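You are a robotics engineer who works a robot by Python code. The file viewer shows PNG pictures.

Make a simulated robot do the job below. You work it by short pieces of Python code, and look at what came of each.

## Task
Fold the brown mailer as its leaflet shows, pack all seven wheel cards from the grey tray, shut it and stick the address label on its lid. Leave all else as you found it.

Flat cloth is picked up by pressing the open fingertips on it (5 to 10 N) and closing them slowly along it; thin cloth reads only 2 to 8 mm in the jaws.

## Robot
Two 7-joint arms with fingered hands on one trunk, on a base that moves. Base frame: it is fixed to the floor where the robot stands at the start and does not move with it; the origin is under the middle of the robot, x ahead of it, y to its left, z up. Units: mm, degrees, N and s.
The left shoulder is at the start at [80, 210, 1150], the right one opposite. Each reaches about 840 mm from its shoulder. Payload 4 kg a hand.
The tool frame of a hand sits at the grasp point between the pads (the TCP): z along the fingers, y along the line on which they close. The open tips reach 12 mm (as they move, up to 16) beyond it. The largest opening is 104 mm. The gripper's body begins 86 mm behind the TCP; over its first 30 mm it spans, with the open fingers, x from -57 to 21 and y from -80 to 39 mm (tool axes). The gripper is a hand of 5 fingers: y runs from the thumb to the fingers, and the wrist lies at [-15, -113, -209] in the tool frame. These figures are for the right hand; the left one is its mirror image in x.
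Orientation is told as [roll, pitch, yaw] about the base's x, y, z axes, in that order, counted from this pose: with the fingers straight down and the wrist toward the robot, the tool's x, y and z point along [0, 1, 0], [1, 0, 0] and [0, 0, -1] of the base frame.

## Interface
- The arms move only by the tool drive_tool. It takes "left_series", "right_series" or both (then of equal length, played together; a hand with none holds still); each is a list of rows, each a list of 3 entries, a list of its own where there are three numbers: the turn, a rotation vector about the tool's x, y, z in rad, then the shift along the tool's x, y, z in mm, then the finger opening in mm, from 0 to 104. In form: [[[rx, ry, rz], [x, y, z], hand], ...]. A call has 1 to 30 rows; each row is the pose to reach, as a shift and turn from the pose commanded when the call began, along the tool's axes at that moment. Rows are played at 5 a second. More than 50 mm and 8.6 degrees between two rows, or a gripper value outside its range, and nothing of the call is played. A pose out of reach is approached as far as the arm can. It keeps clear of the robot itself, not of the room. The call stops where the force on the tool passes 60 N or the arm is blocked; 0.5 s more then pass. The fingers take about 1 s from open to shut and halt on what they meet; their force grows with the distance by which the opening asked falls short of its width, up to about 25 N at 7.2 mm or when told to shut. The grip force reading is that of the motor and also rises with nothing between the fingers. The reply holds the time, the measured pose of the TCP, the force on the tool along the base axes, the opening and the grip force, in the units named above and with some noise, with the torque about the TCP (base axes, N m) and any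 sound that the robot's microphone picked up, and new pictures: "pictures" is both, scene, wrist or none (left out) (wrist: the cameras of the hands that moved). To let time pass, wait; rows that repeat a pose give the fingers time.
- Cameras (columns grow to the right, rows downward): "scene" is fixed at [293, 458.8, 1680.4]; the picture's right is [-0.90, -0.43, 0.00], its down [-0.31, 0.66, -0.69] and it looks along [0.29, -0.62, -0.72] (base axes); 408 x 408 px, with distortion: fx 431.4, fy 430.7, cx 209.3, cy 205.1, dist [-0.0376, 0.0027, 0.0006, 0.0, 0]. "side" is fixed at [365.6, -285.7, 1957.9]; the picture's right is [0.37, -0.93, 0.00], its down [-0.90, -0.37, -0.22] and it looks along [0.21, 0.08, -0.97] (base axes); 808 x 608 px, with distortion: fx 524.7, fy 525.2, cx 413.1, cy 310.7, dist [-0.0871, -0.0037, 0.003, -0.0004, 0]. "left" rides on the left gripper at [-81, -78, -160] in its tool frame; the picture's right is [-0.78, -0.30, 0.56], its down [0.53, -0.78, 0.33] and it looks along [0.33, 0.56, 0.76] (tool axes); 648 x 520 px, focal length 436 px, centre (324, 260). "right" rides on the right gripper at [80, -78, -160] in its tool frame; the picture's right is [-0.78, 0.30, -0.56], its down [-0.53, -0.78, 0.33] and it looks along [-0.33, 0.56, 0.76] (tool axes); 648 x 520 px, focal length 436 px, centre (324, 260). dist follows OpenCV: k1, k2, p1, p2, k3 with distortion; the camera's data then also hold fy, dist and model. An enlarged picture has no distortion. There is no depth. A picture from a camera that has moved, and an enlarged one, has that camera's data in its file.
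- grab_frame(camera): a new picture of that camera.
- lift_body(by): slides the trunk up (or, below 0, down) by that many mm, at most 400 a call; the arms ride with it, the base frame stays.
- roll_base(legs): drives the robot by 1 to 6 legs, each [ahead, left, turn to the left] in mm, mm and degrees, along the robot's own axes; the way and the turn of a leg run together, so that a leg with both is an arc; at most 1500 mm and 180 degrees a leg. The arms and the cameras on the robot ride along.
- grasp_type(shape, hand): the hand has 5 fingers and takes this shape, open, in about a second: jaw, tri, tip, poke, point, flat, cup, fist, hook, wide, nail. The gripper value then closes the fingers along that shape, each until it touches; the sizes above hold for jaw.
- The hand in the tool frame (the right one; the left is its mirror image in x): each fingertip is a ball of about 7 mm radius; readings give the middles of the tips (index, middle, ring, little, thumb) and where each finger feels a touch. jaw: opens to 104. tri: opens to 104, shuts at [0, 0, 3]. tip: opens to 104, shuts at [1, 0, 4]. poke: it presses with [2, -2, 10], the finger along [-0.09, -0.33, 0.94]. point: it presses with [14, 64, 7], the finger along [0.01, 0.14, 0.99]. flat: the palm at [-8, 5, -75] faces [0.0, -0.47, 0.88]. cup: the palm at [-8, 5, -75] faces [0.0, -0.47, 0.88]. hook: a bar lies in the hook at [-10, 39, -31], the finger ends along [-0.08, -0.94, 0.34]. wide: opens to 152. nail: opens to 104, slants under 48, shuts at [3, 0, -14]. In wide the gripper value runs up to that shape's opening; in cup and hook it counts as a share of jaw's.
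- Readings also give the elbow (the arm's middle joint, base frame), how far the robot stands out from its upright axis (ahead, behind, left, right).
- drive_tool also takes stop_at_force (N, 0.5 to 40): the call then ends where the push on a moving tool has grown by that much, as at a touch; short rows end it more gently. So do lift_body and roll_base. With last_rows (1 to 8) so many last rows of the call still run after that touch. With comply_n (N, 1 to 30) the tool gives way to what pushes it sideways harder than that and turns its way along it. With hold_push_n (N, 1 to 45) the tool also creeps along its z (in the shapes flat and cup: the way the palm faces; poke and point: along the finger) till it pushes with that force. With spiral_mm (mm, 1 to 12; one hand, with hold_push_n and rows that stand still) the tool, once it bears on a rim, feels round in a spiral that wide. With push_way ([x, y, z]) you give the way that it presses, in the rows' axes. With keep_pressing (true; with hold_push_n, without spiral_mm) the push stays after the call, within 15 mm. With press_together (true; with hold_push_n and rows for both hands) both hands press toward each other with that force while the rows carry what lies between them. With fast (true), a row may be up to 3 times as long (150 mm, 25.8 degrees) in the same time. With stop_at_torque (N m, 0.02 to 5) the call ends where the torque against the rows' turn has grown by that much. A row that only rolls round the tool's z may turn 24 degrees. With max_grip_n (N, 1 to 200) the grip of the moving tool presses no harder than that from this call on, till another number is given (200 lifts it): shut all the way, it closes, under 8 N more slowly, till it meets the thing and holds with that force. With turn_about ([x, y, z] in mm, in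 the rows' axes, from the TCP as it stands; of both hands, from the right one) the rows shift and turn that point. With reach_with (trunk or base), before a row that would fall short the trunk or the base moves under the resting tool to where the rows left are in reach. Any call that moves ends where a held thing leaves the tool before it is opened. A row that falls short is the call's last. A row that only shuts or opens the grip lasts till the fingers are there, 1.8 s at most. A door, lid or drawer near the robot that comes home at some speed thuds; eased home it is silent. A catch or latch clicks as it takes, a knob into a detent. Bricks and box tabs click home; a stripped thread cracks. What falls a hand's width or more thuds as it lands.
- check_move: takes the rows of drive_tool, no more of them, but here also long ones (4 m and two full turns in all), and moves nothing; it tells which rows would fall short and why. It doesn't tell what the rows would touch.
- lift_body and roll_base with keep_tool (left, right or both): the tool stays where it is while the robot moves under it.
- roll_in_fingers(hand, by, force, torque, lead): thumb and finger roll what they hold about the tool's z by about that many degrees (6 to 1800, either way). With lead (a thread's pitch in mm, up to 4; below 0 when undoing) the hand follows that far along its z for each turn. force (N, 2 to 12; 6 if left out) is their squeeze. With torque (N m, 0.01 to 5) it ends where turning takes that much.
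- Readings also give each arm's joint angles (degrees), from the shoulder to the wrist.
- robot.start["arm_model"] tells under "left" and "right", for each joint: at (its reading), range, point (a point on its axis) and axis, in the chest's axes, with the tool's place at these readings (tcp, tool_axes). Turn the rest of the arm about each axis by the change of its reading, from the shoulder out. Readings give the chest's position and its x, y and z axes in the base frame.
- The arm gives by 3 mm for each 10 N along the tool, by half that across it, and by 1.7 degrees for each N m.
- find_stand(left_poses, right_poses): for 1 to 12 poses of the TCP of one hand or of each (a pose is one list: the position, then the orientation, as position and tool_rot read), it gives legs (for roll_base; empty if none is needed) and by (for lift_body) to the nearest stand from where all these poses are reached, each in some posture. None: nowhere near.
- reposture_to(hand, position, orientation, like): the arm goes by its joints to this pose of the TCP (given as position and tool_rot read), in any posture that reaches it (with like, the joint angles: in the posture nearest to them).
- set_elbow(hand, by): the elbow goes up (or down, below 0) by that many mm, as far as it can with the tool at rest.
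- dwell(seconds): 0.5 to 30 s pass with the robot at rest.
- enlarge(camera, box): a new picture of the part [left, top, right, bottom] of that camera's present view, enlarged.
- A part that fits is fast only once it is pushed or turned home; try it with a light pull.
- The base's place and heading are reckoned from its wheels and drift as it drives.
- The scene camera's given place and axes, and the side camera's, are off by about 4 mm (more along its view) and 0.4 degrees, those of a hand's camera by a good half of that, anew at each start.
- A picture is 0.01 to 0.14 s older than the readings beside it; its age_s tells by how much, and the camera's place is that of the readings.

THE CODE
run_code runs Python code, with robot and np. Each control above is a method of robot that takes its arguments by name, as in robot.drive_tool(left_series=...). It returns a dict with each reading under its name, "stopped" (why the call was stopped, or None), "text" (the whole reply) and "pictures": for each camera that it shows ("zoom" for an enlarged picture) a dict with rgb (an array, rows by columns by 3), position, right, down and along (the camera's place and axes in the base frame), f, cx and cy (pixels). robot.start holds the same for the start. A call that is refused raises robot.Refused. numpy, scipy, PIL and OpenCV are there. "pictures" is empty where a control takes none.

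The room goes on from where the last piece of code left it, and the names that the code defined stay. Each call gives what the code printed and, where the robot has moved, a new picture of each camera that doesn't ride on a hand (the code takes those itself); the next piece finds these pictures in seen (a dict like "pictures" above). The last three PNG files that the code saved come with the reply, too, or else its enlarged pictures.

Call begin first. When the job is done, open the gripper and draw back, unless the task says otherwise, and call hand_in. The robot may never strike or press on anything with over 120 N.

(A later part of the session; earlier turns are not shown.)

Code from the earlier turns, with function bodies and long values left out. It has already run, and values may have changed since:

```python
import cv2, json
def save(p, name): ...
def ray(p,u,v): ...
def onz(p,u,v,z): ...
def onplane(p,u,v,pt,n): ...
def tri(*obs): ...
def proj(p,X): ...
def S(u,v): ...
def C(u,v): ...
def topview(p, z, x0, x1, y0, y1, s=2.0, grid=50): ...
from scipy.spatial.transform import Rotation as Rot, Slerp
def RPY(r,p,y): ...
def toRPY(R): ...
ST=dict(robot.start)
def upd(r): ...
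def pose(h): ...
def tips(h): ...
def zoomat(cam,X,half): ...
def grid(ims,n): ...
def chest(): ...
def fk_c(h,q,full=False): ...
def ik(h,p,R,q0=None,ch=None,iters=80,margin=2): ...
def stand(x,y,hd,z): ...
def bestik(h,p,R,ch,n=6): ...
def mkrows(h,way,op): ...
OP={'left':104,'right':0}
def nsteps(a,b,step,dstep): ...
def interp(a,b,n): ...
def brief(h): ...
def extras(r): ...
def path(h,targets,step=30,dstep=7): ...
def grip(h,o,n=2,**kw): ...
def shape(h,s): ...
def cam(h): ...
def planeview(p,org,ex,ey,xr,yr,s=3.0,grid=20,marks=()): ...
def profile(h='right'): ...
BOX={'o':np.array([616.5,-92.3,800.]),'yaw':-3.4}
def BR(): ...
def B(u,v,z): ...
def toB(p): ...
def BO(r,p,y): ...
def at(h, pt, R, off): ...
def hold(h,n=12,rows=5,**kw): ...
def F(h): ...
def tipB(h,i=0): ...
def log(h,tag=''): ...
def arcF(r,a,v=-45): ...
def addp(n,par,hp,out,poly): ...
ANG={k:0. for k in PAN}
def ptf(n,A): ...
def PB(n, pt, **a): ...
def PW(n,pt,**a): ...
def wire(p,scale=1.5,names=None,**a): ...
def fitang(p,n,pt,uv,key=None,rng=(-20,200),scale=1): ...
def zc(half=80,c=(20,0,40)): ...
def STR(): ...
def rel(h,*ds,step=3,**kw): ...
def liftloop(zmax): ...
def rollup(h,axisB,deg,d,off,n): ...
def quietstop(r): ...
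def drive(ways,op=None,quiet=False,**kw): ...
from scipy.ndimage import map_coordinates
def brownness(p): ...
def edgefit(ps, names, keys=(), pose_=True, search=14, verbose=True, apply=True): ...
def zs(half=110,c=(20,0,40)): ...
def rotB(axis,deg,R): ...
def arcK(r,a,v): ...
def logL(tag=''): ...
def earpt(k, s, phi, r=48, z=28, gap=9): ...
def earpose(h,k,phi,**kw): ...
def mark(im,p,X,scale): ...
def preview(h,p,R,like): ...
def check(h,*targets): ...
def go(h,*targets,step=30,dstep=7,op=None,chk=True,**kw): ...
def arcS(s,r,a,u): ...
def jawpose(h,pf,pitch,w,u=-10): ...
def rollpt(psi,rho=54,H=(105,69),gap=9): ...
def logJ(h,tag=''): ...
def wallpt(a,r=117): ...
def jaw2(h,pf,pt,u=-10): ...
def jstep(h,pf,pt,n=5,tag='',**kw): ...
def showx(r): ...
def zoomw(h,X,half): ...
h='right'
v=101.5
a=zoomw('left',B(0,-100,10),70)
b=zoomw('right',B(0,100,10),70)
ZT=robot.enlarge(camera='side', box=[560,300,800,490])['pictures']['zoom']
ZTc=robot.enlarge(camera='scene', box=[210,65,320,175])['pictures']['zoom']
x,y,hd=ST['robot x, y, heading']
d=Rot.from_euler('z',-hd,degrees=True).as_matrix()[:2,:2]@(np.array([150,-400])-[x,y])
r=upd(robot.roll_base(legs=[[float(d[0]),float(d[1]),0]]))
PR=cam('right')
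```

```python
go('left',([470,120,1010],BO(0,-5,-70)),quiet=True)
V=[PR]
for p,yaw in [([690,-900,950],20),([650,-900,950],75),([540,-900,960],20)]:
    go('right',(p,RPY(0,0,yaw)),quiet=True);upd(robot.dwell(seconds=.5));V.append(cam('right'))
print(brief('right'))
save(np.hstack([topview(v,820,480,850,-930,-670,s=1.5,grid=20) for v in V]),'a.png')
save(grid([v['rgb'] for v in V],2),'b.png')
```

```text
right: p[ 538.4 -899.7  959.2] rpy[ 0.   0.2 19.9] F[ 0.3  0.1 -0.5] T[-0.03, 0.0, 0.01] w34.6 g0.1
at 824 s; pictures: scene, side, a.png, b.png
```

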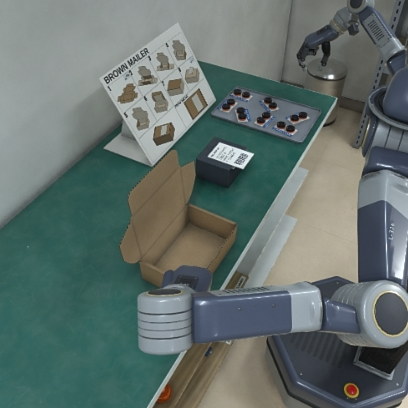

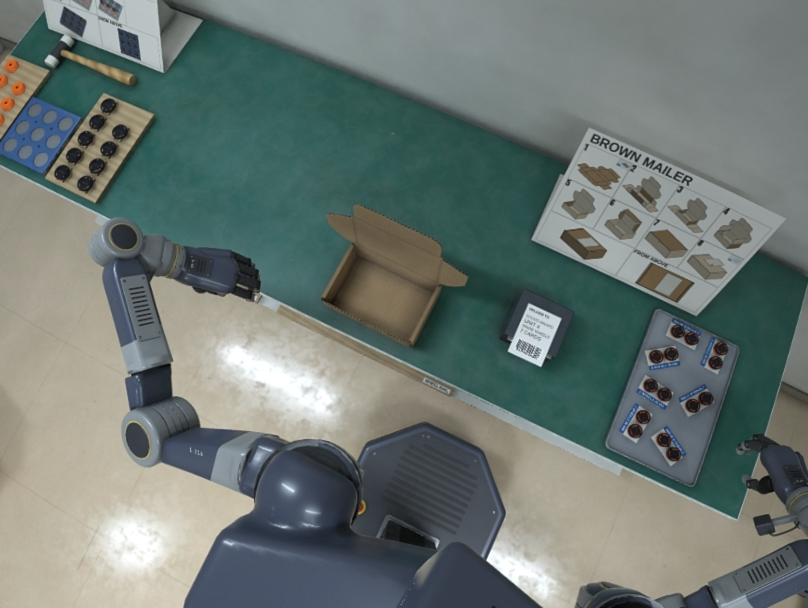

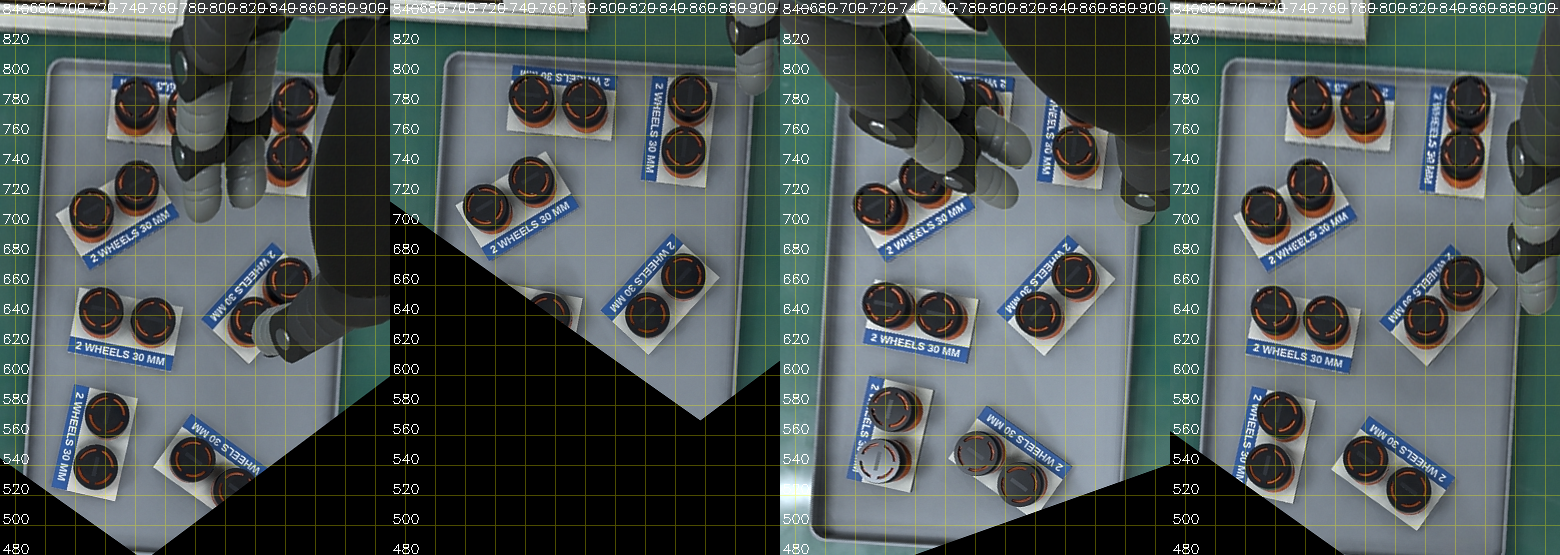

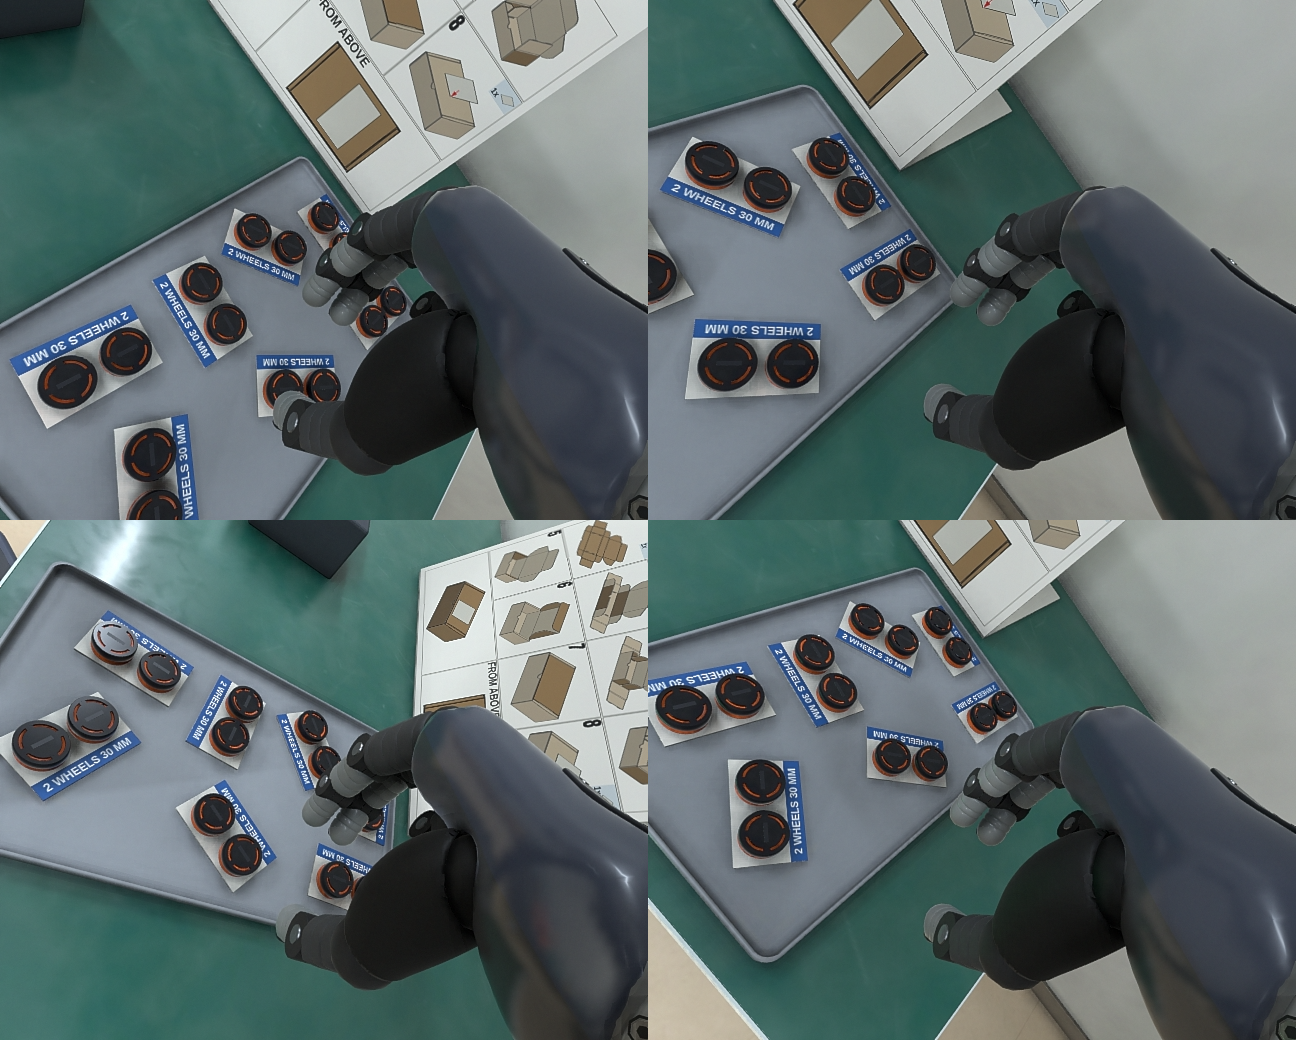

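```python
pr=cam('right');ps_=cam('side');pc=cam('scene')
save(pr,'a.png');save(ps_,'b.png')
save(grid([topview(v,820,480,850,-930,-670,s=2.2,grid=50) for v in V],4),'c.png')
print(brief('right'));print(brief('left'))
```

```text
right: p[ 538.4 -899.7  959.2] rpy[ 0.   0.2 19.9] F[ 0.3  0.1 -0.5] T[-0.03, 0.0, 0.01] w34.6 g0.1 
left: p[ 469.9  119.4 1009.4] rpy[  0.1  -5.1 -74.1] F[0.4 0.9 0. ] T[0.01, -0.01, 0.02] w40.4 g0.0
at 824 s; pictures: a.png, b.png
```

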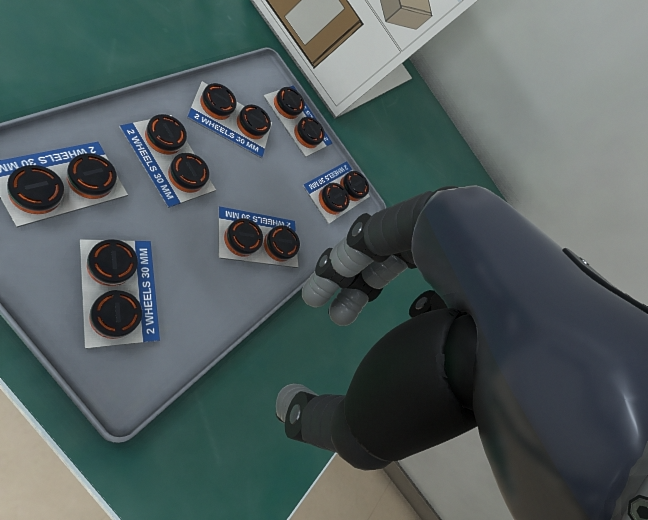

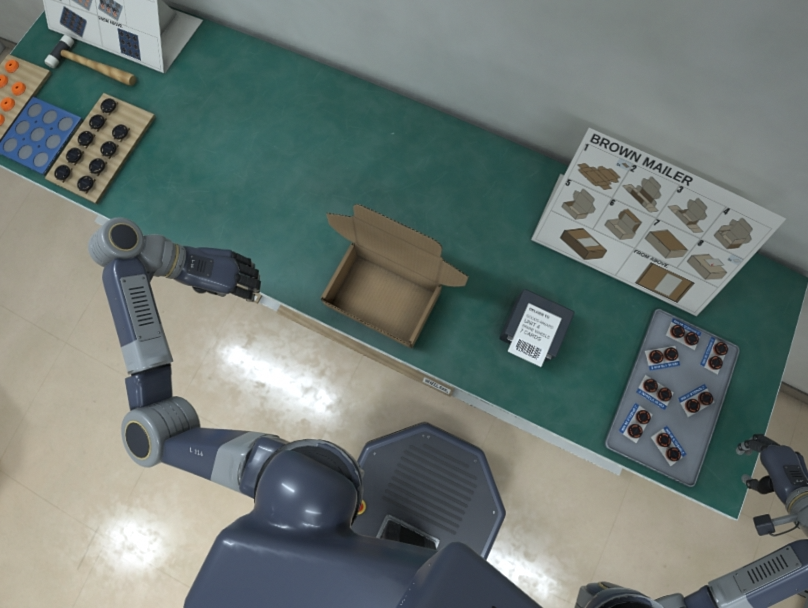

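```python
print(len(V),[v['position'].round() if hasattr(v['position'],'round') else v['position'] for v in V])
tv=[topview(v,820,480,850,-930,-670,s=1.6,grid=50) for v in V+[pr]]
save(grid(tv[:3],3),'c.png');save(grid(tv[3:],2),'d.png')
z=zoomat('side',(860,-600,900),110);save(z,'e.png')
```

```text
4 [array([ 497., -741., 1118.]), array([ 589., -852., 1107.]), array([ 552., -955., 1109.]), array([ 437., -851., 1119.])]
at 824 s; pictures: c.png, d.png, e.png
```

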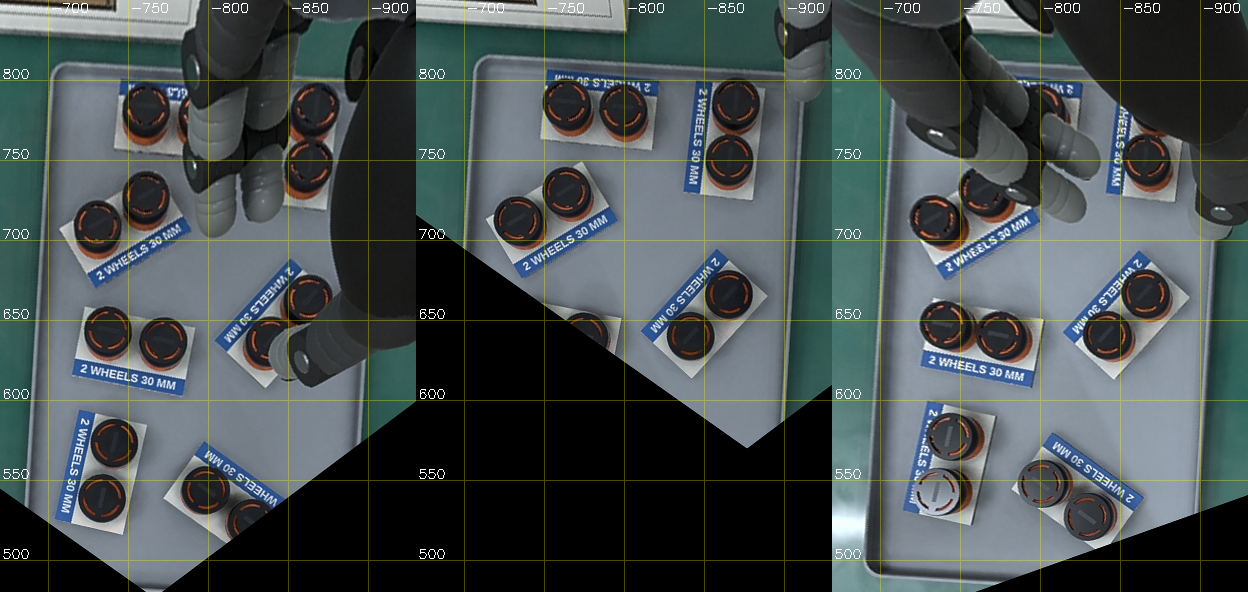

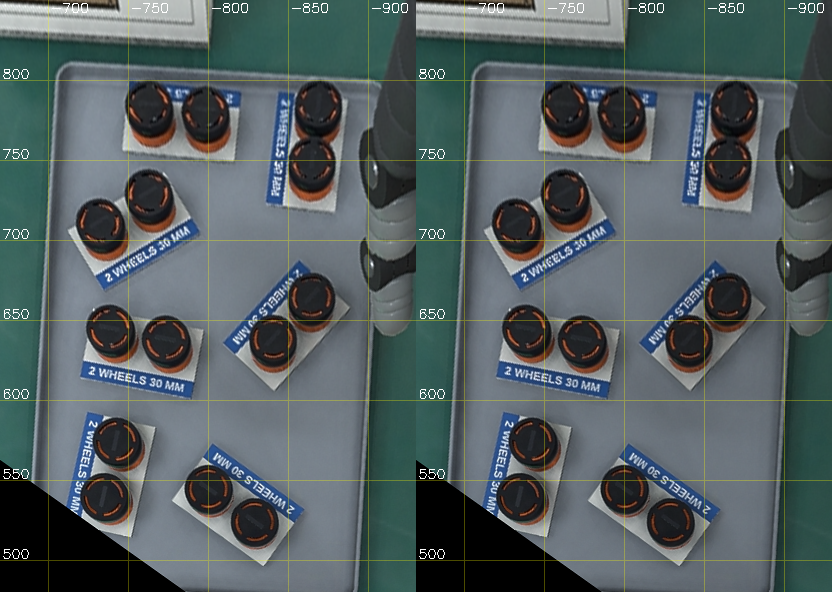

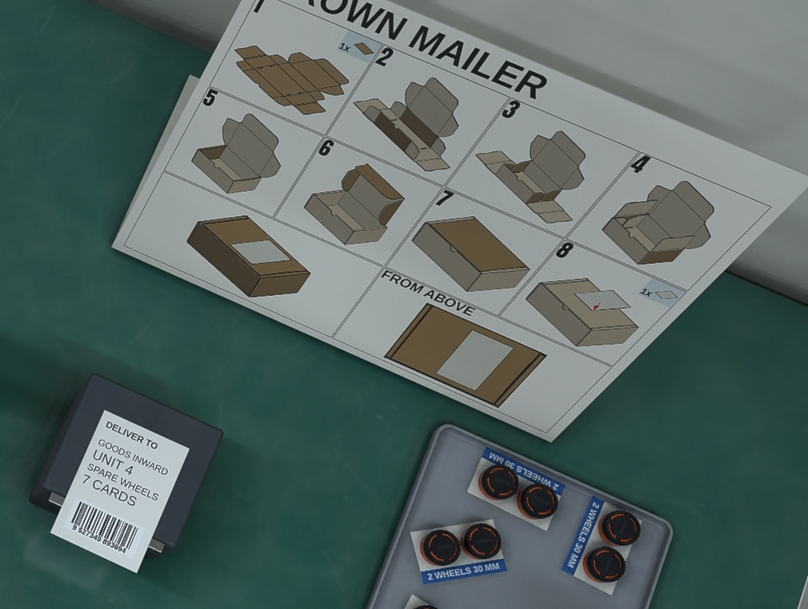

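```python
WH={'c1':[(782,-762),(780,-798)],'c2':[(783,-868),(748,-864)],'c3':[(710,-732),(729,-762)],'c4':[(641,-840),(665,-864)],'c5':[(643,-738),(636,-773)],'c6':[(574,-742),(539,-735)],'c7':[(545,-799),(524,-828)]}
def ringfit(p,c,z=820,s=5):
    im=topview(p,z,c[0]-20,c[0]+20,c[1]-20,c[1]+20,s=s,grid=0).astype(np.float32)
    o=np.clip(im[...,0]-im[...,2],0,None); g=im.mean(2)
    n=im.shape[0];yy,xx=np.mgrid[:n,:n]
    best=None
    th=np.linspace(0,2*np.pi,72,endpoint=False)
    for R in (10,10.5,11,11.5):
      for dx in np.arange(-4,4.01,.4):
        for dy in np.arange(-4,4.01,.4):
            r=n/2-.5-dx*s+R*s*np.cos(th);cc=n/2-.5-dy*s+R*s*np.sin(th)
            r2=n/2-.5-dx*s+(R+2.2)*s*np.cos(th);c2=n/2-.5-dy*s+(R+2.2)*s*np.sin(th)
            v=np.sqrt(map_coordinates(o,[r,cc],order=1)+1).mean()-.6*np.sqrt(map_coordinates(o,[r2,c2],order=1)+1).mean()
            if best is None or v>best[0]: best=(v,c[0]+dx,c[1]+dy,R)
    return best
WX={}
for k,ws in WH.items():
    for i,c in enumerate(ws):
        obs=[]
        for v in V[:4]:
            b=ringfit(v,c)
            if b[0]>3.0:
                u=proj(v,[b[1],b[2],820])[0];obs.append((v,u[0],u[1]))
        if len(obs)>=2:
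            X,e=tri(*obs);WX[k,i]=X;print(k,i,len(obs),X.round(1),e,[onz(o[0],o[1],o[2],820)[:2].round(1) for o in obs])
        else: print(k,i,'few',len(obs))
```

```text
c1 0 3 [ 789.1 -762.   814.9] [1.0, 0.6, 0.9] [array([ 782.8, -761.6]), array([ 786., -764.]), array([ 784.4, -762.8])]
c1 1 2 [ 785.9 -798.   815.5] [0.4, 0.4] [array([ 782.8, -799.2]), array([ 780.8, -798.4])]
c2 0 2 [ 791.  -870.6  812.5] [0.3, 0.3] [array([ 783.4, -867.6]), array([ 786.2, -870. ])]
c2 1 4 [ 752.8 -865.5  816.3] [1.3, 0.8, 0.9, 0.2] [array([ 748. , -863.6]), array([ 751.2, -866. ]), array([ 751.2, -866. ]), array([ 749.2, -865.2])]
c3 0 4 [ 714.7 -730.8  815.2] [1.3, 0.8, 1.2, 0.5] [array([ 709.6, -730.8]), array([ 712.4, -733.6]), array([ 713.2, -733.6]), array([ 710.8, -732.4])]
c3 1 4 [ 732.8 -761.7  815.7] [1.1, 1.0, 0.9, 0.3] [array([ 728.2, -761.2]), array([ 731., -764.]), array([ 731. , -763.6]), array([ 729. , -762.8])]
c4 0 4 [ 641.1 -840.6  815.6] [1.1, 0.8, 1.3, 0.1] [array([ 637.8, -838.8]), array([ 640.2, -841.6]), array([ 641. , -841.6]), array([ 638.2, -840.8])]
c4 1 4 [ 667.2 -865.1  816. ] [1.4, 0.7, 1.4, 0.1] [array([ 663.4, -863.2]), array([ 666.2, -865.6]), array([ 667. , -865.6]), array([ 664.2, -864.8])]
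c5 0 3 [ 647.2 -737.4  815.8] [1.3, 1.1, 0.2] [array([ 643.8, -737.6]), array([ 647., -740.]), array([ 644.6, -738.8])]
c5 1 3 [ 640.3 -772.6  816.2] [1.1, 0.9, 0.3] [array([ 637.2, -772.2]), array([ 640. , -774.6]), array([ 638. , -773.8])]
c6 0 3 [ 576.1 -741.3  815.9] [1.4, 1.6, 0.2] [array([ 573.6, -741.6]), array([ 577.2, -743.6]), array([ 574. , -742.8])]
c6 1 3 [ 540.8 -733.3  816. ] [1.7, 1.7, 0.1] [array([ 538.6, -733.8]), array([ 542.6, -735.8]), array([ 539.4, -735. ])]
c7 0 3 [ 545.9 -799.5  816.3] [1.5, 1.5, 0.1] [array([ 543.8, -799. ]), array([ 547.4, -801. ]), array([ 544.6, -800.2])]
c7 1 3 [ 525.  -828.5  816.3] [1.5, 1.5, 0.4] [array([ 523.2, -827.6]), array([ 526.8, -829.6]), array([ 524. , -829.2])]
at 824 s; pictures: none, as the robot has not moved
```

```python
WX['c2',0]=np.array([788.3,-869.5,816]);WX['c1',0]=np.array([788,-762,816]);WX['c1',1]=np.array([785.4,-798,816])
YAW0={'c1':-5,'c2':84,'c3':30,'c4':47,'c5':-10,'c6':78,'c7':-35}
CARD={}
for k in WH:
    a,b=WX[k,0],WX[k,1];m=(a+b)/2;ang=np.degrees(np.arctan2(*(a-b)[1::-1]))+90
    ang=ang+180*np.round((YAW0[k]-ang)/180);CARD[k]=(m[:2],ang);print(k,m[:2].round(1),round(ang,1),np.linalg.norm((a-b)[:2]).round(1))
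print(np.array(ST['right_fingertips']))
def pickpose(k,z,off=3.0):
    m,y=CARD[k];R=RPY(0,0,y);return (np.r_[m,z]+R@np.array([0,off,0]),R)
for k in CARD: print(k,check('right',pickpose(k,950),pickpose(k,815),pickpose(k,980),(B(0,-45,200),BO(0,0,90)),(B(0,42,200),BO(0,0,90)),(B(0,42,12),BO(0,0,90))))
go('right',pickpose('c5',950),pickpose('c5',850),op=36,quiet=True)
p=cam('right');print(brief('right'))
im=p['rgb'].copy()
save(p,'a.png');save(zoomw('right',np.r_[CARD['c5'][0],825],120),'b.png')
```

```text
c1 [ 786.7 -780. ] -4.1 36.1
c2 [ 770.6 -867.5] 83.6 35.7
c3 [ 723.7 -746.3] 30.4 35.9
c4 [ 654.2 -852.9] 46.8 35.7
c5 [ 643.8 -755. ] -11.2 36.0
c6 [ 558.4 -737.3] 77.4 36.1
c7 [ 535.5 -814. ] -35.7 35.8
[[  7.5  24.5   4.1]
 [ -9.2  25.5   4.4]
 [-24.9  -7.1 -54.9]
 [-36.9  -7.7 -62.5]
 [  0.  -25.4   3.6]]
c1 right hand would fall short: row 6 (row 6: joint 4 at its end (1 is at the shoulder); short by 47.0 mm and 0.0 degrees; the last pose is in reach with the trunk moved by -100.0 mm; with reach_with the robot looks for a place from which the rows are in reach)
c2 right hand would fall short: row 1, 2, 3, 4, 6 (row 1: joint 4 at its end (1 is at the shoulder); short by 58.0 mm and 16.0 degrees; the last pose is in reach with the trunk moved by -100.0 mm; with reach_with the robot looks for a place from which the rows are in reach)
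c3 right hand would fall short: row 6 (row 6: joint 4 at its end (1 is at the shoulder); short by 47.0 mm and 0.0 degrees; the last pose is in reach with the trunk moved by -100.0 mm; with reach_with the robot looks for a place from which the rows are in reach)
c4 right hand would fall short: row 6 (row 6: joint 4 at its end (1 is at the shoulder); short by 55.0 mm and 0.0 degrees; the last pose is in reach with the trunk moved by -100.0 mm; with reach_with the robot looks for a place from which the rows are in reach)
c5 right hand would fall short: row 6 (row 6: joint 4 at its end (1 is at the shoulder); short by 53.0 mm and 0.0 degrees; the last pose is in reach with the trunk moved by -100.0 mm; with reach_with the robot looks for a place from which the rows are in reach)
c6 right hand would fall short: row 6 (row 6: joint 4 at its end (1 is at the shoulder); short by 47.0 mm and 0.0 degrees; the last pose is in reach with the trunk moved by -100.0 mm; with reach_with the robot looks for a place from which the rows are in reach)
c7 right hand would fall short: row 6 (row 6: joint 4 at its end (1 is at the shoulder); short by 48.0 mm and 0.0 degrees; the last pose is in reach with the trunk moved by -100.0 mm; with reach_with the robot looks for a place from which the rows are in reach)
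right: p[ 644.9 -756.5  850.5] rpy[  0.1   0.1 -10.9] F[-0.1 -0.2  0.6] T[0.01, 0.01, -0.01] w34.6 g0.1
at 827 s; pictures: scene, side, a.png, b.png
```

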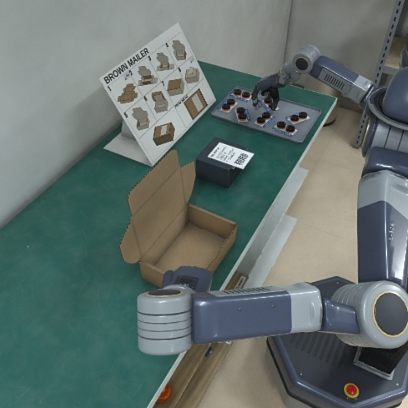

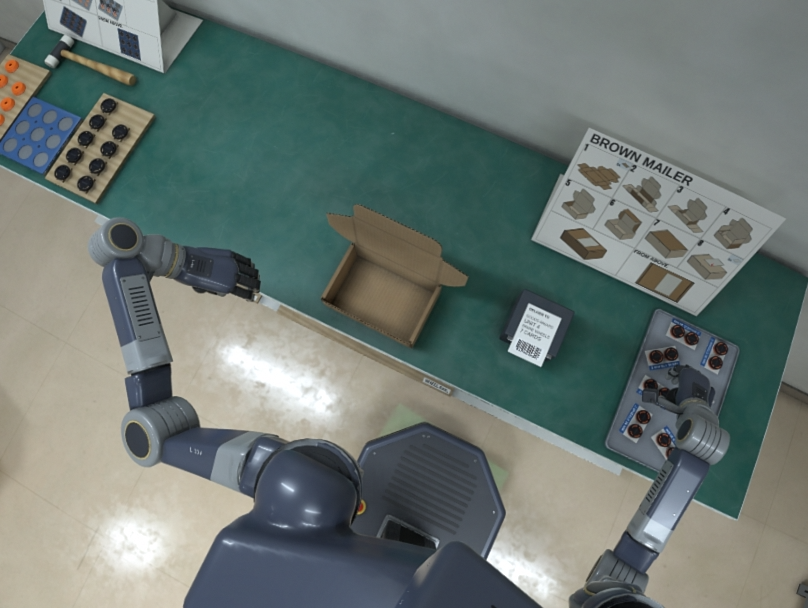

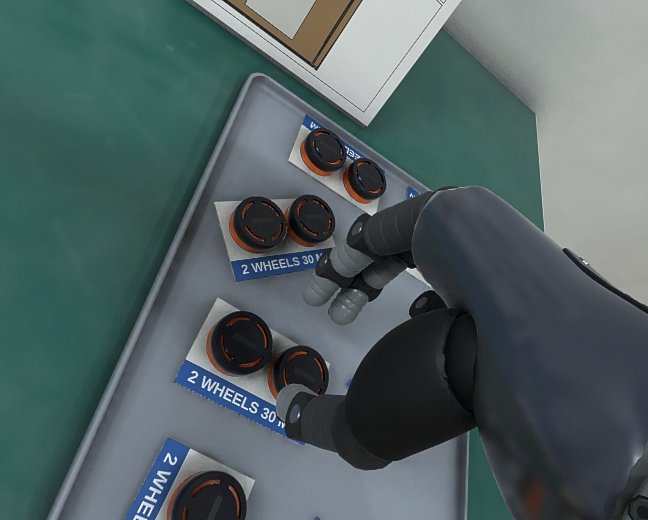

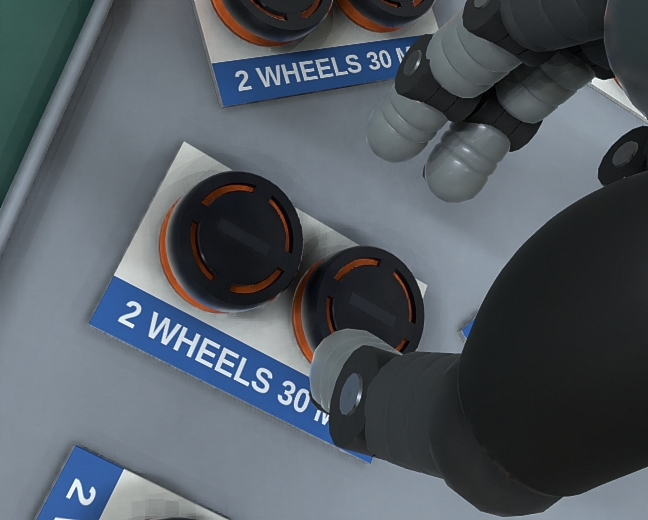

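```python
r=upd(robot.lift_body(by=-100,keep_tool='both'));print(r['stopped'],ST['chest position'])
print(brief('right'));print(brief('left'))
for k in CARD: print(k,check('right',pickpose(k,950),pickpose(k,815),pickpose(k,980),(B(0,-45,200),BO(0,0,90)),(B(0,42,200),BO(0,0,90)),(B(0,42,12),BO(0,0,90)))[:150])
go('right',pickpose('c5',832),step=6,quiet=True)
r=go('right',pickpose('c5',816),step=3,quiet=True,stop_at_force=4)
print(brief('right'))
p=zoomw('right',np.r_[CARD['c5'][0],815],110)
save(p,'a.png');save(zoomat('side',np.r_[CARD['c5'][0],815],55),'b.png')
```

```text
None [154.7, -398.0, 1144.8]
right: p[ 647.4 -756.5  851.2] rpy[ -0.1  -0.1 -11.3] F[ 0.5 -0.3  0.9] T[0.04, -0.01, 0.0] w34.6 g0.0 
left: p[ 467.9  119.5 1010.4] rpy[  0.1  -5.1 -74.1] F[-0.5 -0.2  0.1] T[0.01, 0.0, -0.03] w40.4 g0.0 
c1 every row is in reach
c2 right hand would fall short: row 1, 2, 3, 4 (row 1: joint 4 at its end (1 is at the shoulder); short by 36.0 mm and 18.0 degrees; another posture of t
c3 every row is in reach
c4 every row is in reach
c5 every row is in reach
c6 every row is in reach
c7 every row is in reach
right: p[ 646.3 -756.1  817.6] rpy[  0.3   0.4 -10.8] F[-0.8  0.3  2.8] T[0.03, 0.11, 0.01] w34.8 g0.2 {'right_touch': [None, None, None, None, [3.6, -29.2, 10.9]]}
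at 831 s; pictures: scene, side, a.png, b.png
```

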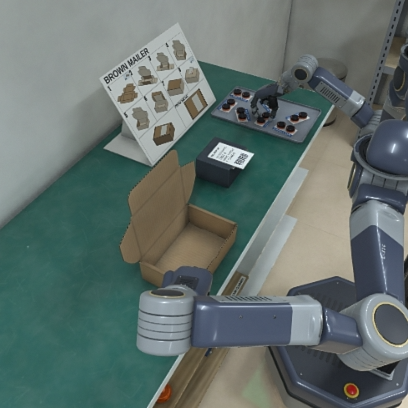

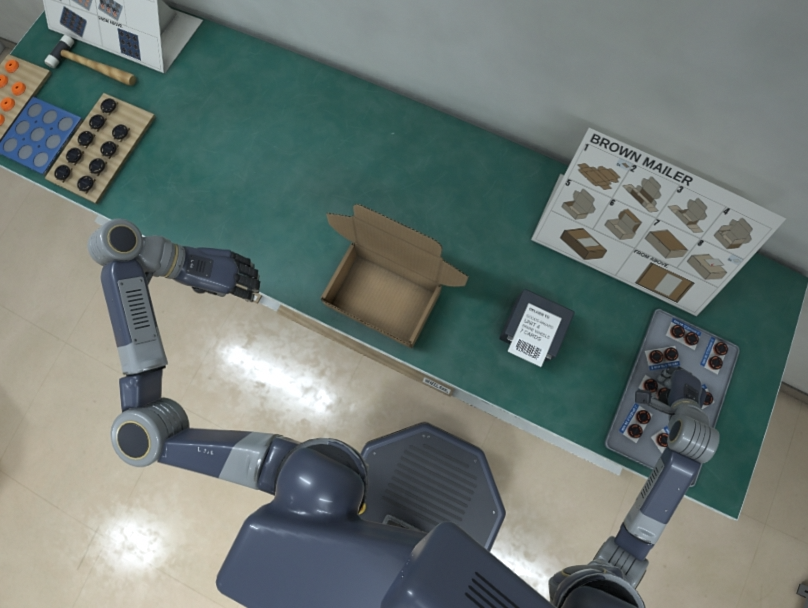

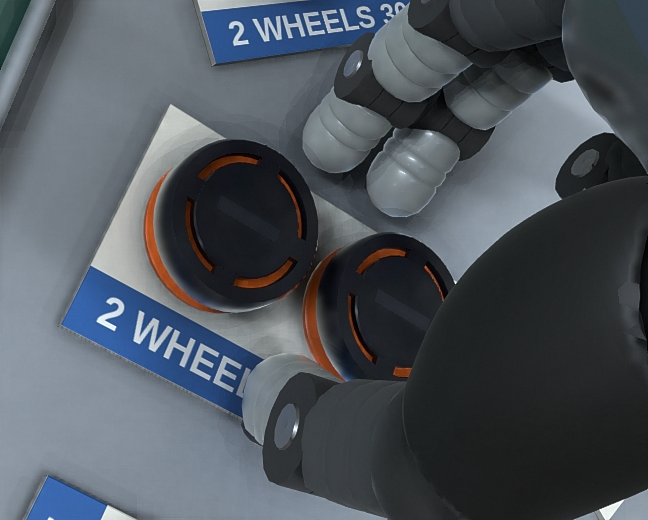

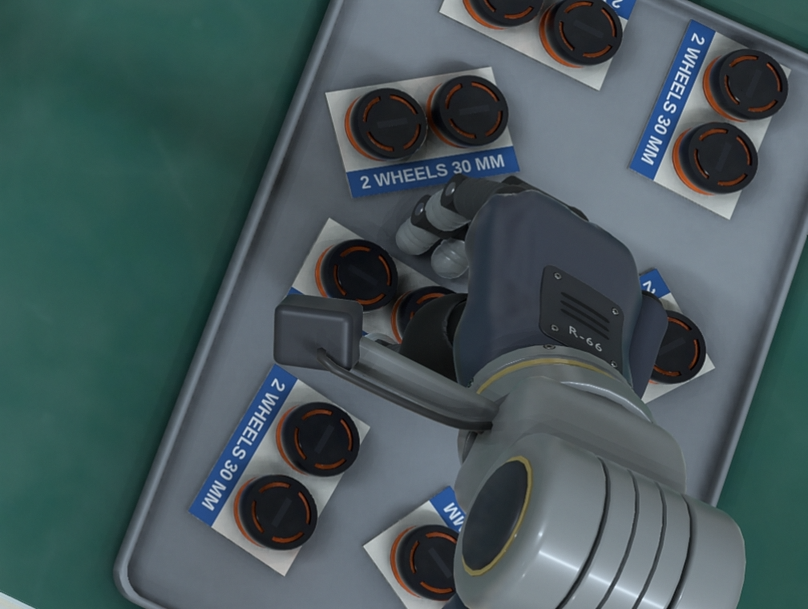

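```python
go('right',pickpose('c5',819),quiet=True)
grip('right',0,n=3,max_grip_n=10,quiet=True);print(brief('right'))
p1=zoomw('right',np.r_[CARD['c5'][0],815],110)
go('right',pickpose('c5',860),step=8,quiet=True);print(brief('right'))
p2=zoomw('right',pose('right')[0],110)
save(grid([p1['rgb'],p2['rgb']],2),'a.png')
```

```text
right: p[ 646.5 -755.7  817.6] rpy[ -0.1  -0.1 -11.3] F[-0.9 -0.1  1.1] T[-0.04, -0.04, -0.06] w18.2 g8.6 {'right_touch': [[9.0, 9.3, 6.9], [-9.9, 12.6, 3.3], None, None, [0.3, -11.7, 3.8]]}
right: p[ 646.5 -755.6  860. ] rpy[ -0.1  -0.1 -11.2] F[-0.4  0.4 -0.8] T[0.0, 0.01, 0.02] w15.5 g10.2 {'right_touch': [[11.2, 6.8, 3.7], [-10.5, 11.6, 3.9], None, None, [-0.6, -10.9, 2.8]]}
at 836 s; pictures: scene, side, a.png
```

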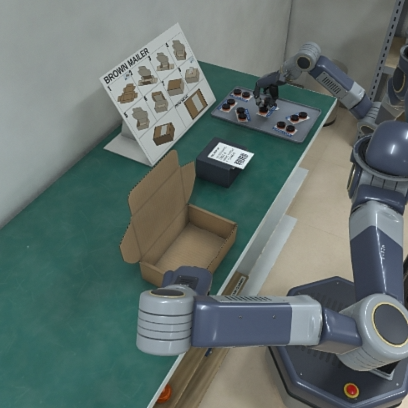

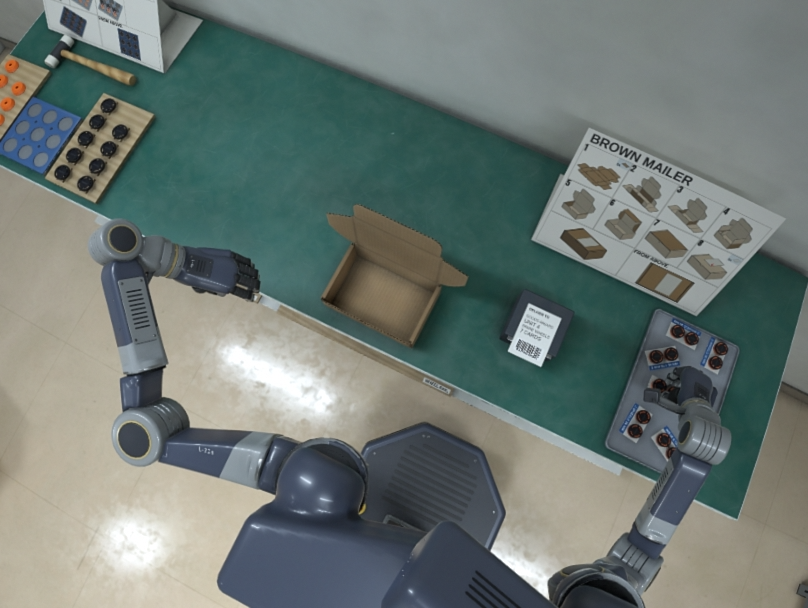

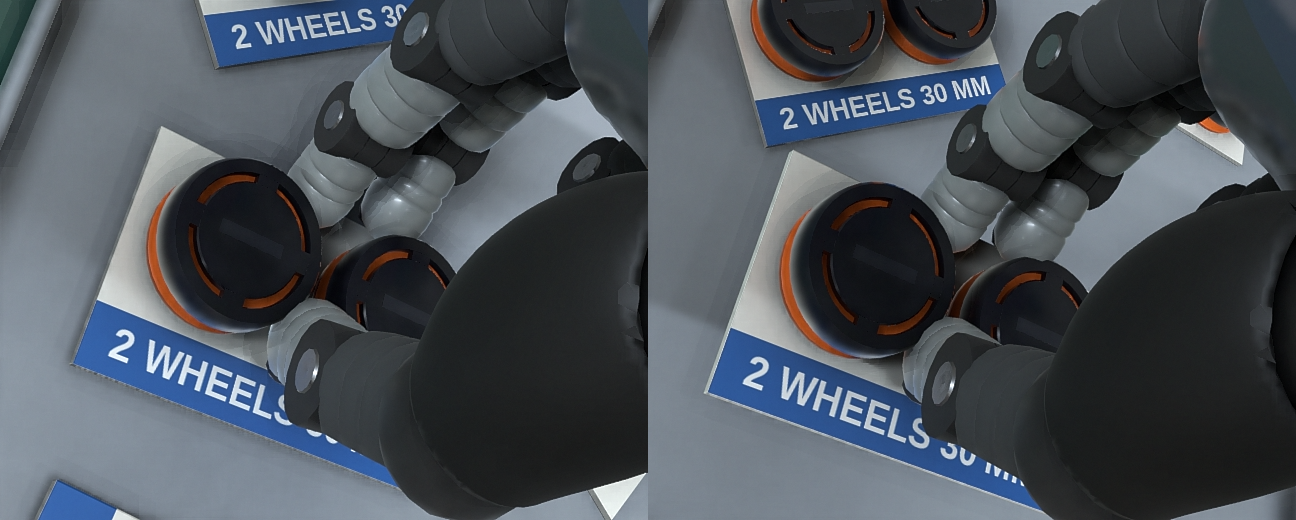

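```python
R90=BO(0,0,90)
go('right',pickpose('c5',960),(B(-30,-330,170),R90),(B(-25,-45,130),R90),step=35,dstep=8,quiet=True)
print(brief('right'))
pr=cam('right');pl=cam('left');pz=zs()
NM=['base','F','K','lid','tuck','wL','wR','oL','oR','sL','sR']
edgefit([pr,pl,pz],['F','oL','oR','lid','wL','wR','tuck'],keys=('K','wL','wR'),apply=False)
save(wire(pr,1.5,NM),'a.png');save(wire(pl,1.5,NM),'b.png');save(wire(pz,1.2,NM),'c.png')
```

```text
right: p[ 577.9 -159.2  933.4] rpy[-0.2  0.  85.6] F[ 0.7 -0.7 -1.1] T[-0.01, -0.01, 0.01] w14.7 g9.9 {'right_touch': [[10.2, 6.8, 4.1], [-10.3, 11.8, 3.6], None, None, [-1.3, -10.2, 2.9]]}
fit 192 pts rms 1.43 [ 604.6 -116.2  803. ] -4.78 {'K': np.float64(85.0), 'wL': np.float64(7.8), 'wR': np.float64(-2.4)}
at 841 s; pictures: scene, side, a.png, b.png, c.png
```

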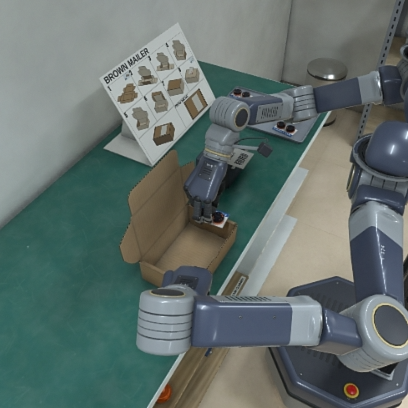

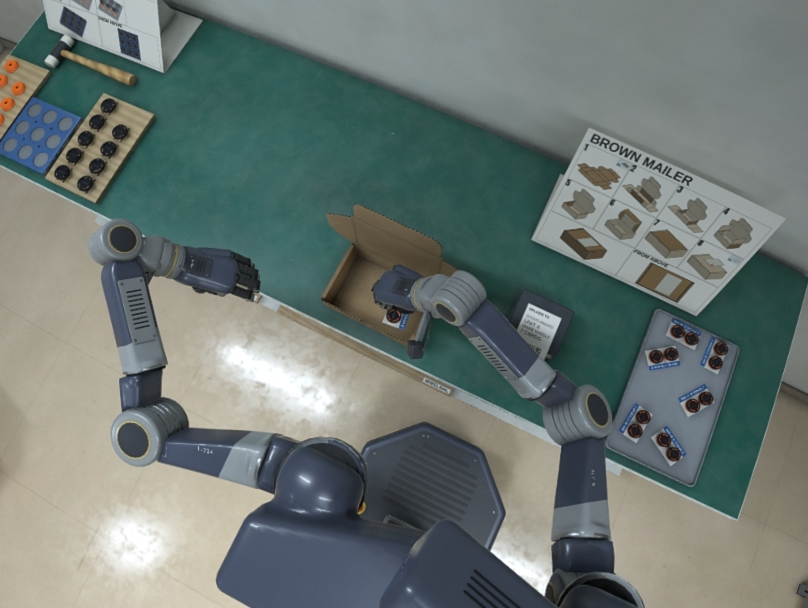

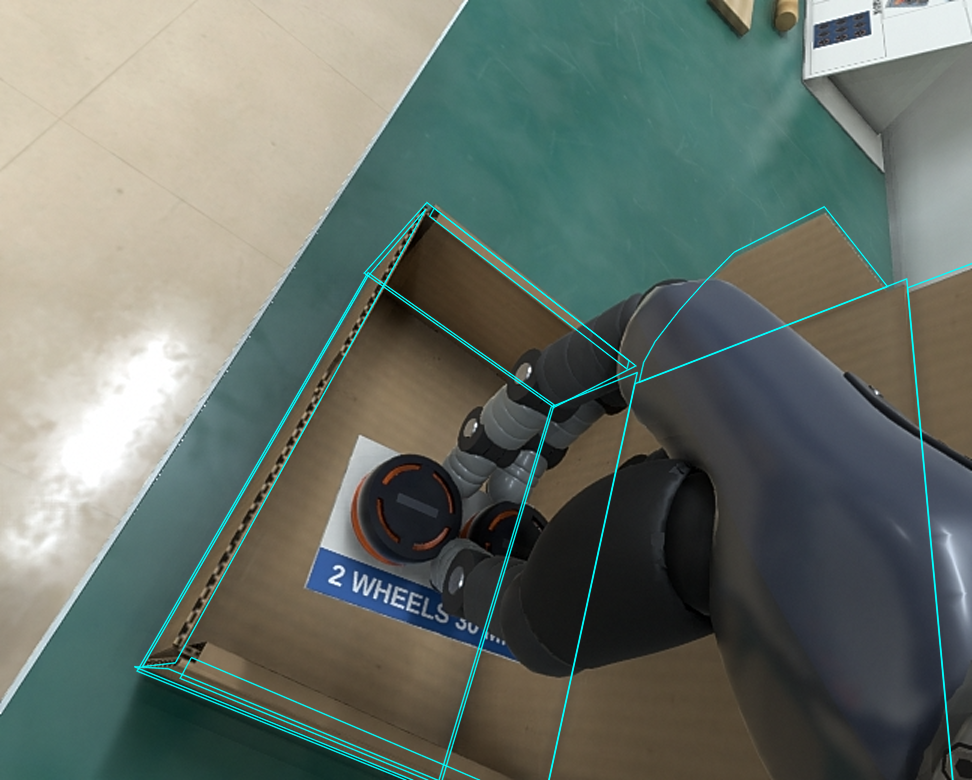

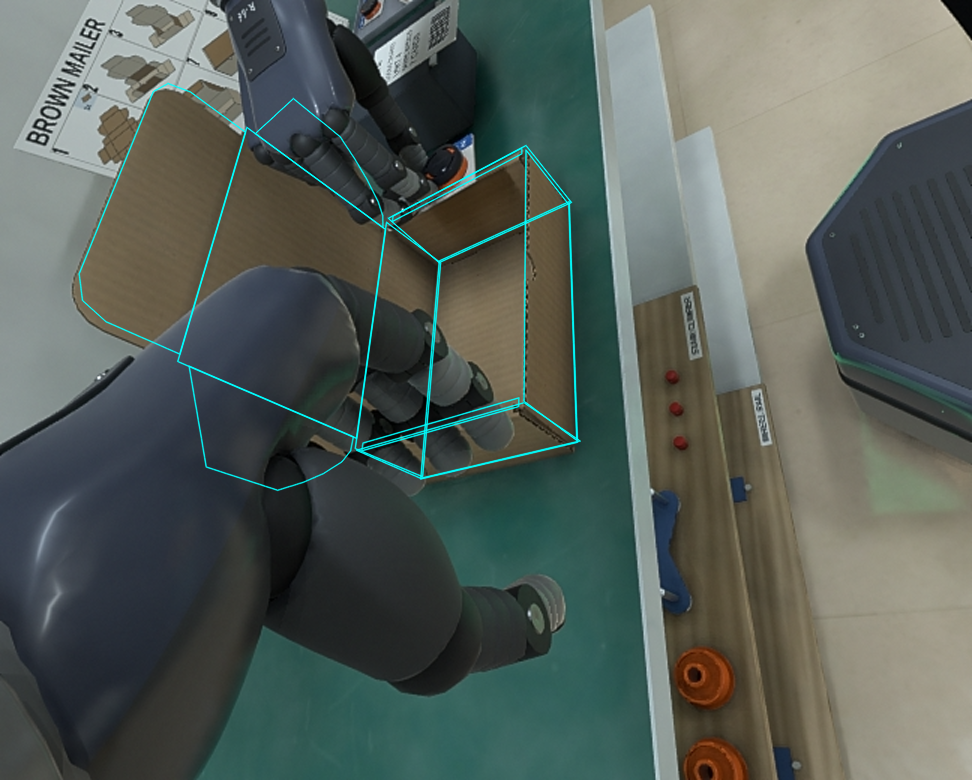

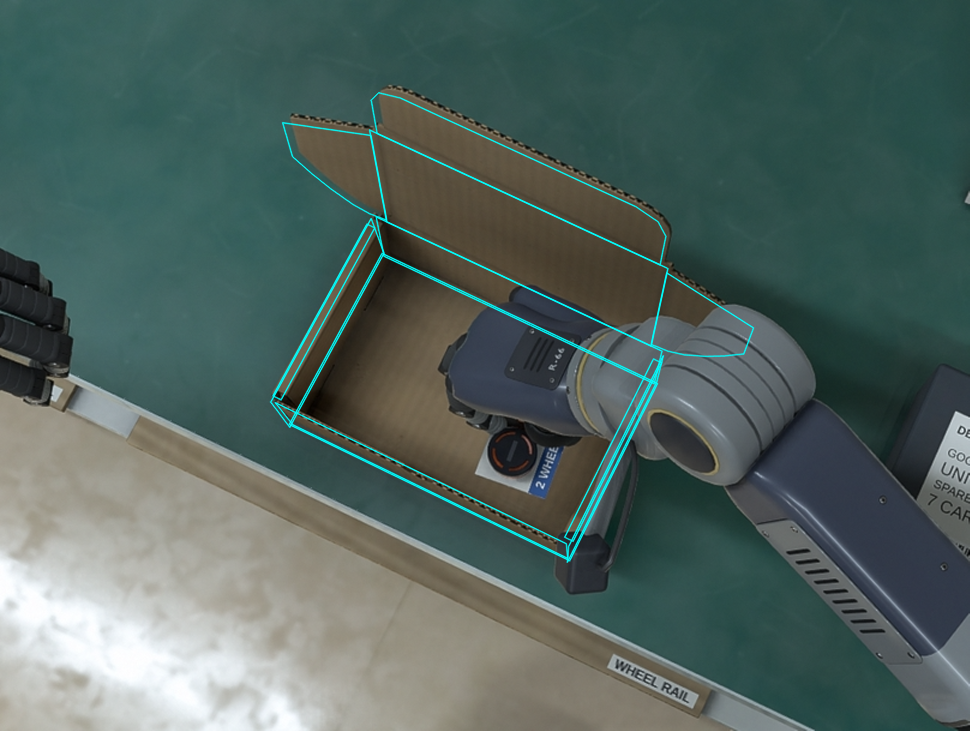

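```python
BOX['o'][:2]=[604.3,-116.4];BOX['yaw']=-4.6;ANG['K']=85;ANG['wR']=-2
p0,R_=pose('right');zc_=p0[2]-11
a=onz(pr,360/1.5,436/1.5,zc_);b=onz(pr,306/1.5,586/1.5,zc_);c=onz(pr,515/1.5,660/1.5,zc_)
for q in (a,b,c): print((R_.T@(q-p0)).round(1))
print(np.linalg.norm(a-b), toB(a)-toB(b), toB(c)-toB(b))
def handtop(p=None,z=-11,half=55):
    p=p or cam('right');P,R=pose('right')
    return topview(p,P[2]+z,P[0]-half,P[0]+half,P[1]-half,P[1]+half,s=4,grid=0)
save(handtop(pr),'a.png')
```

```text
[40.1  5.3 10.9]
[ 35.4 -38.9  10.9]
[-32.3 -30.9  11.1]
44.384101674555595 [-4.9 44.1  0. ] [67.7  8.2  0. ]
at 841 s; pictures: a.png
```

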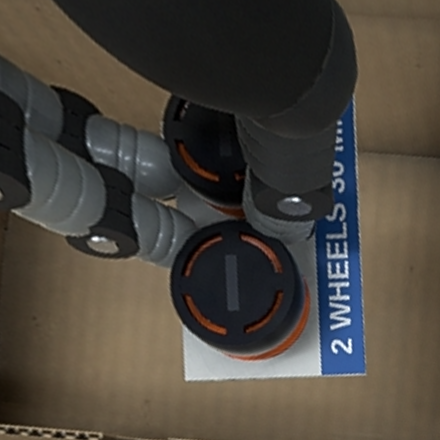

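```python
def place(u,v,z0,yaw=90,op=30):
    R=BO(0,0,yaw)
    go('right',(B(u,v,105),R),step=20,quiet=True)
    r=go('right',(B(u,v,z0+24),R),step=12,quiet=True,stop_at_force=4) if 0 else go('right',(B(u,v,max(z0+24,75)),R),step=10,quiet=True)
    r=go('right',(B(u,v,z0+8),R),step=5,quiet=True,stop_at_force=2.5)
    print(toB(pose('right')[0]).round(1),brief('right'))
    return r
r=place(0,-43,0,83.5)
save(cam('right'),'a.png');save(cam('left'),'b.png')
```

```text
STOP: stopped in row 14 (right hand): the force on the tool changed by as much as was asked; the commanded pose now 
[  0.1 -42.1  13.9] right: p[ 601.  -158.4  816.9] rpy[ 0.   0.  78.8] F[0.  0.4 0.2] T[-0.02, 0.0, -0.02] w15.9 g10.0 {'right_touch': [[10.2, 7.3, 4.4], [-9.0, 12.4, 2.9], None, None, [-1.5, -12.6, 3.1]]}
at 847 s; pictures: scene, side, a.png, b.png
```

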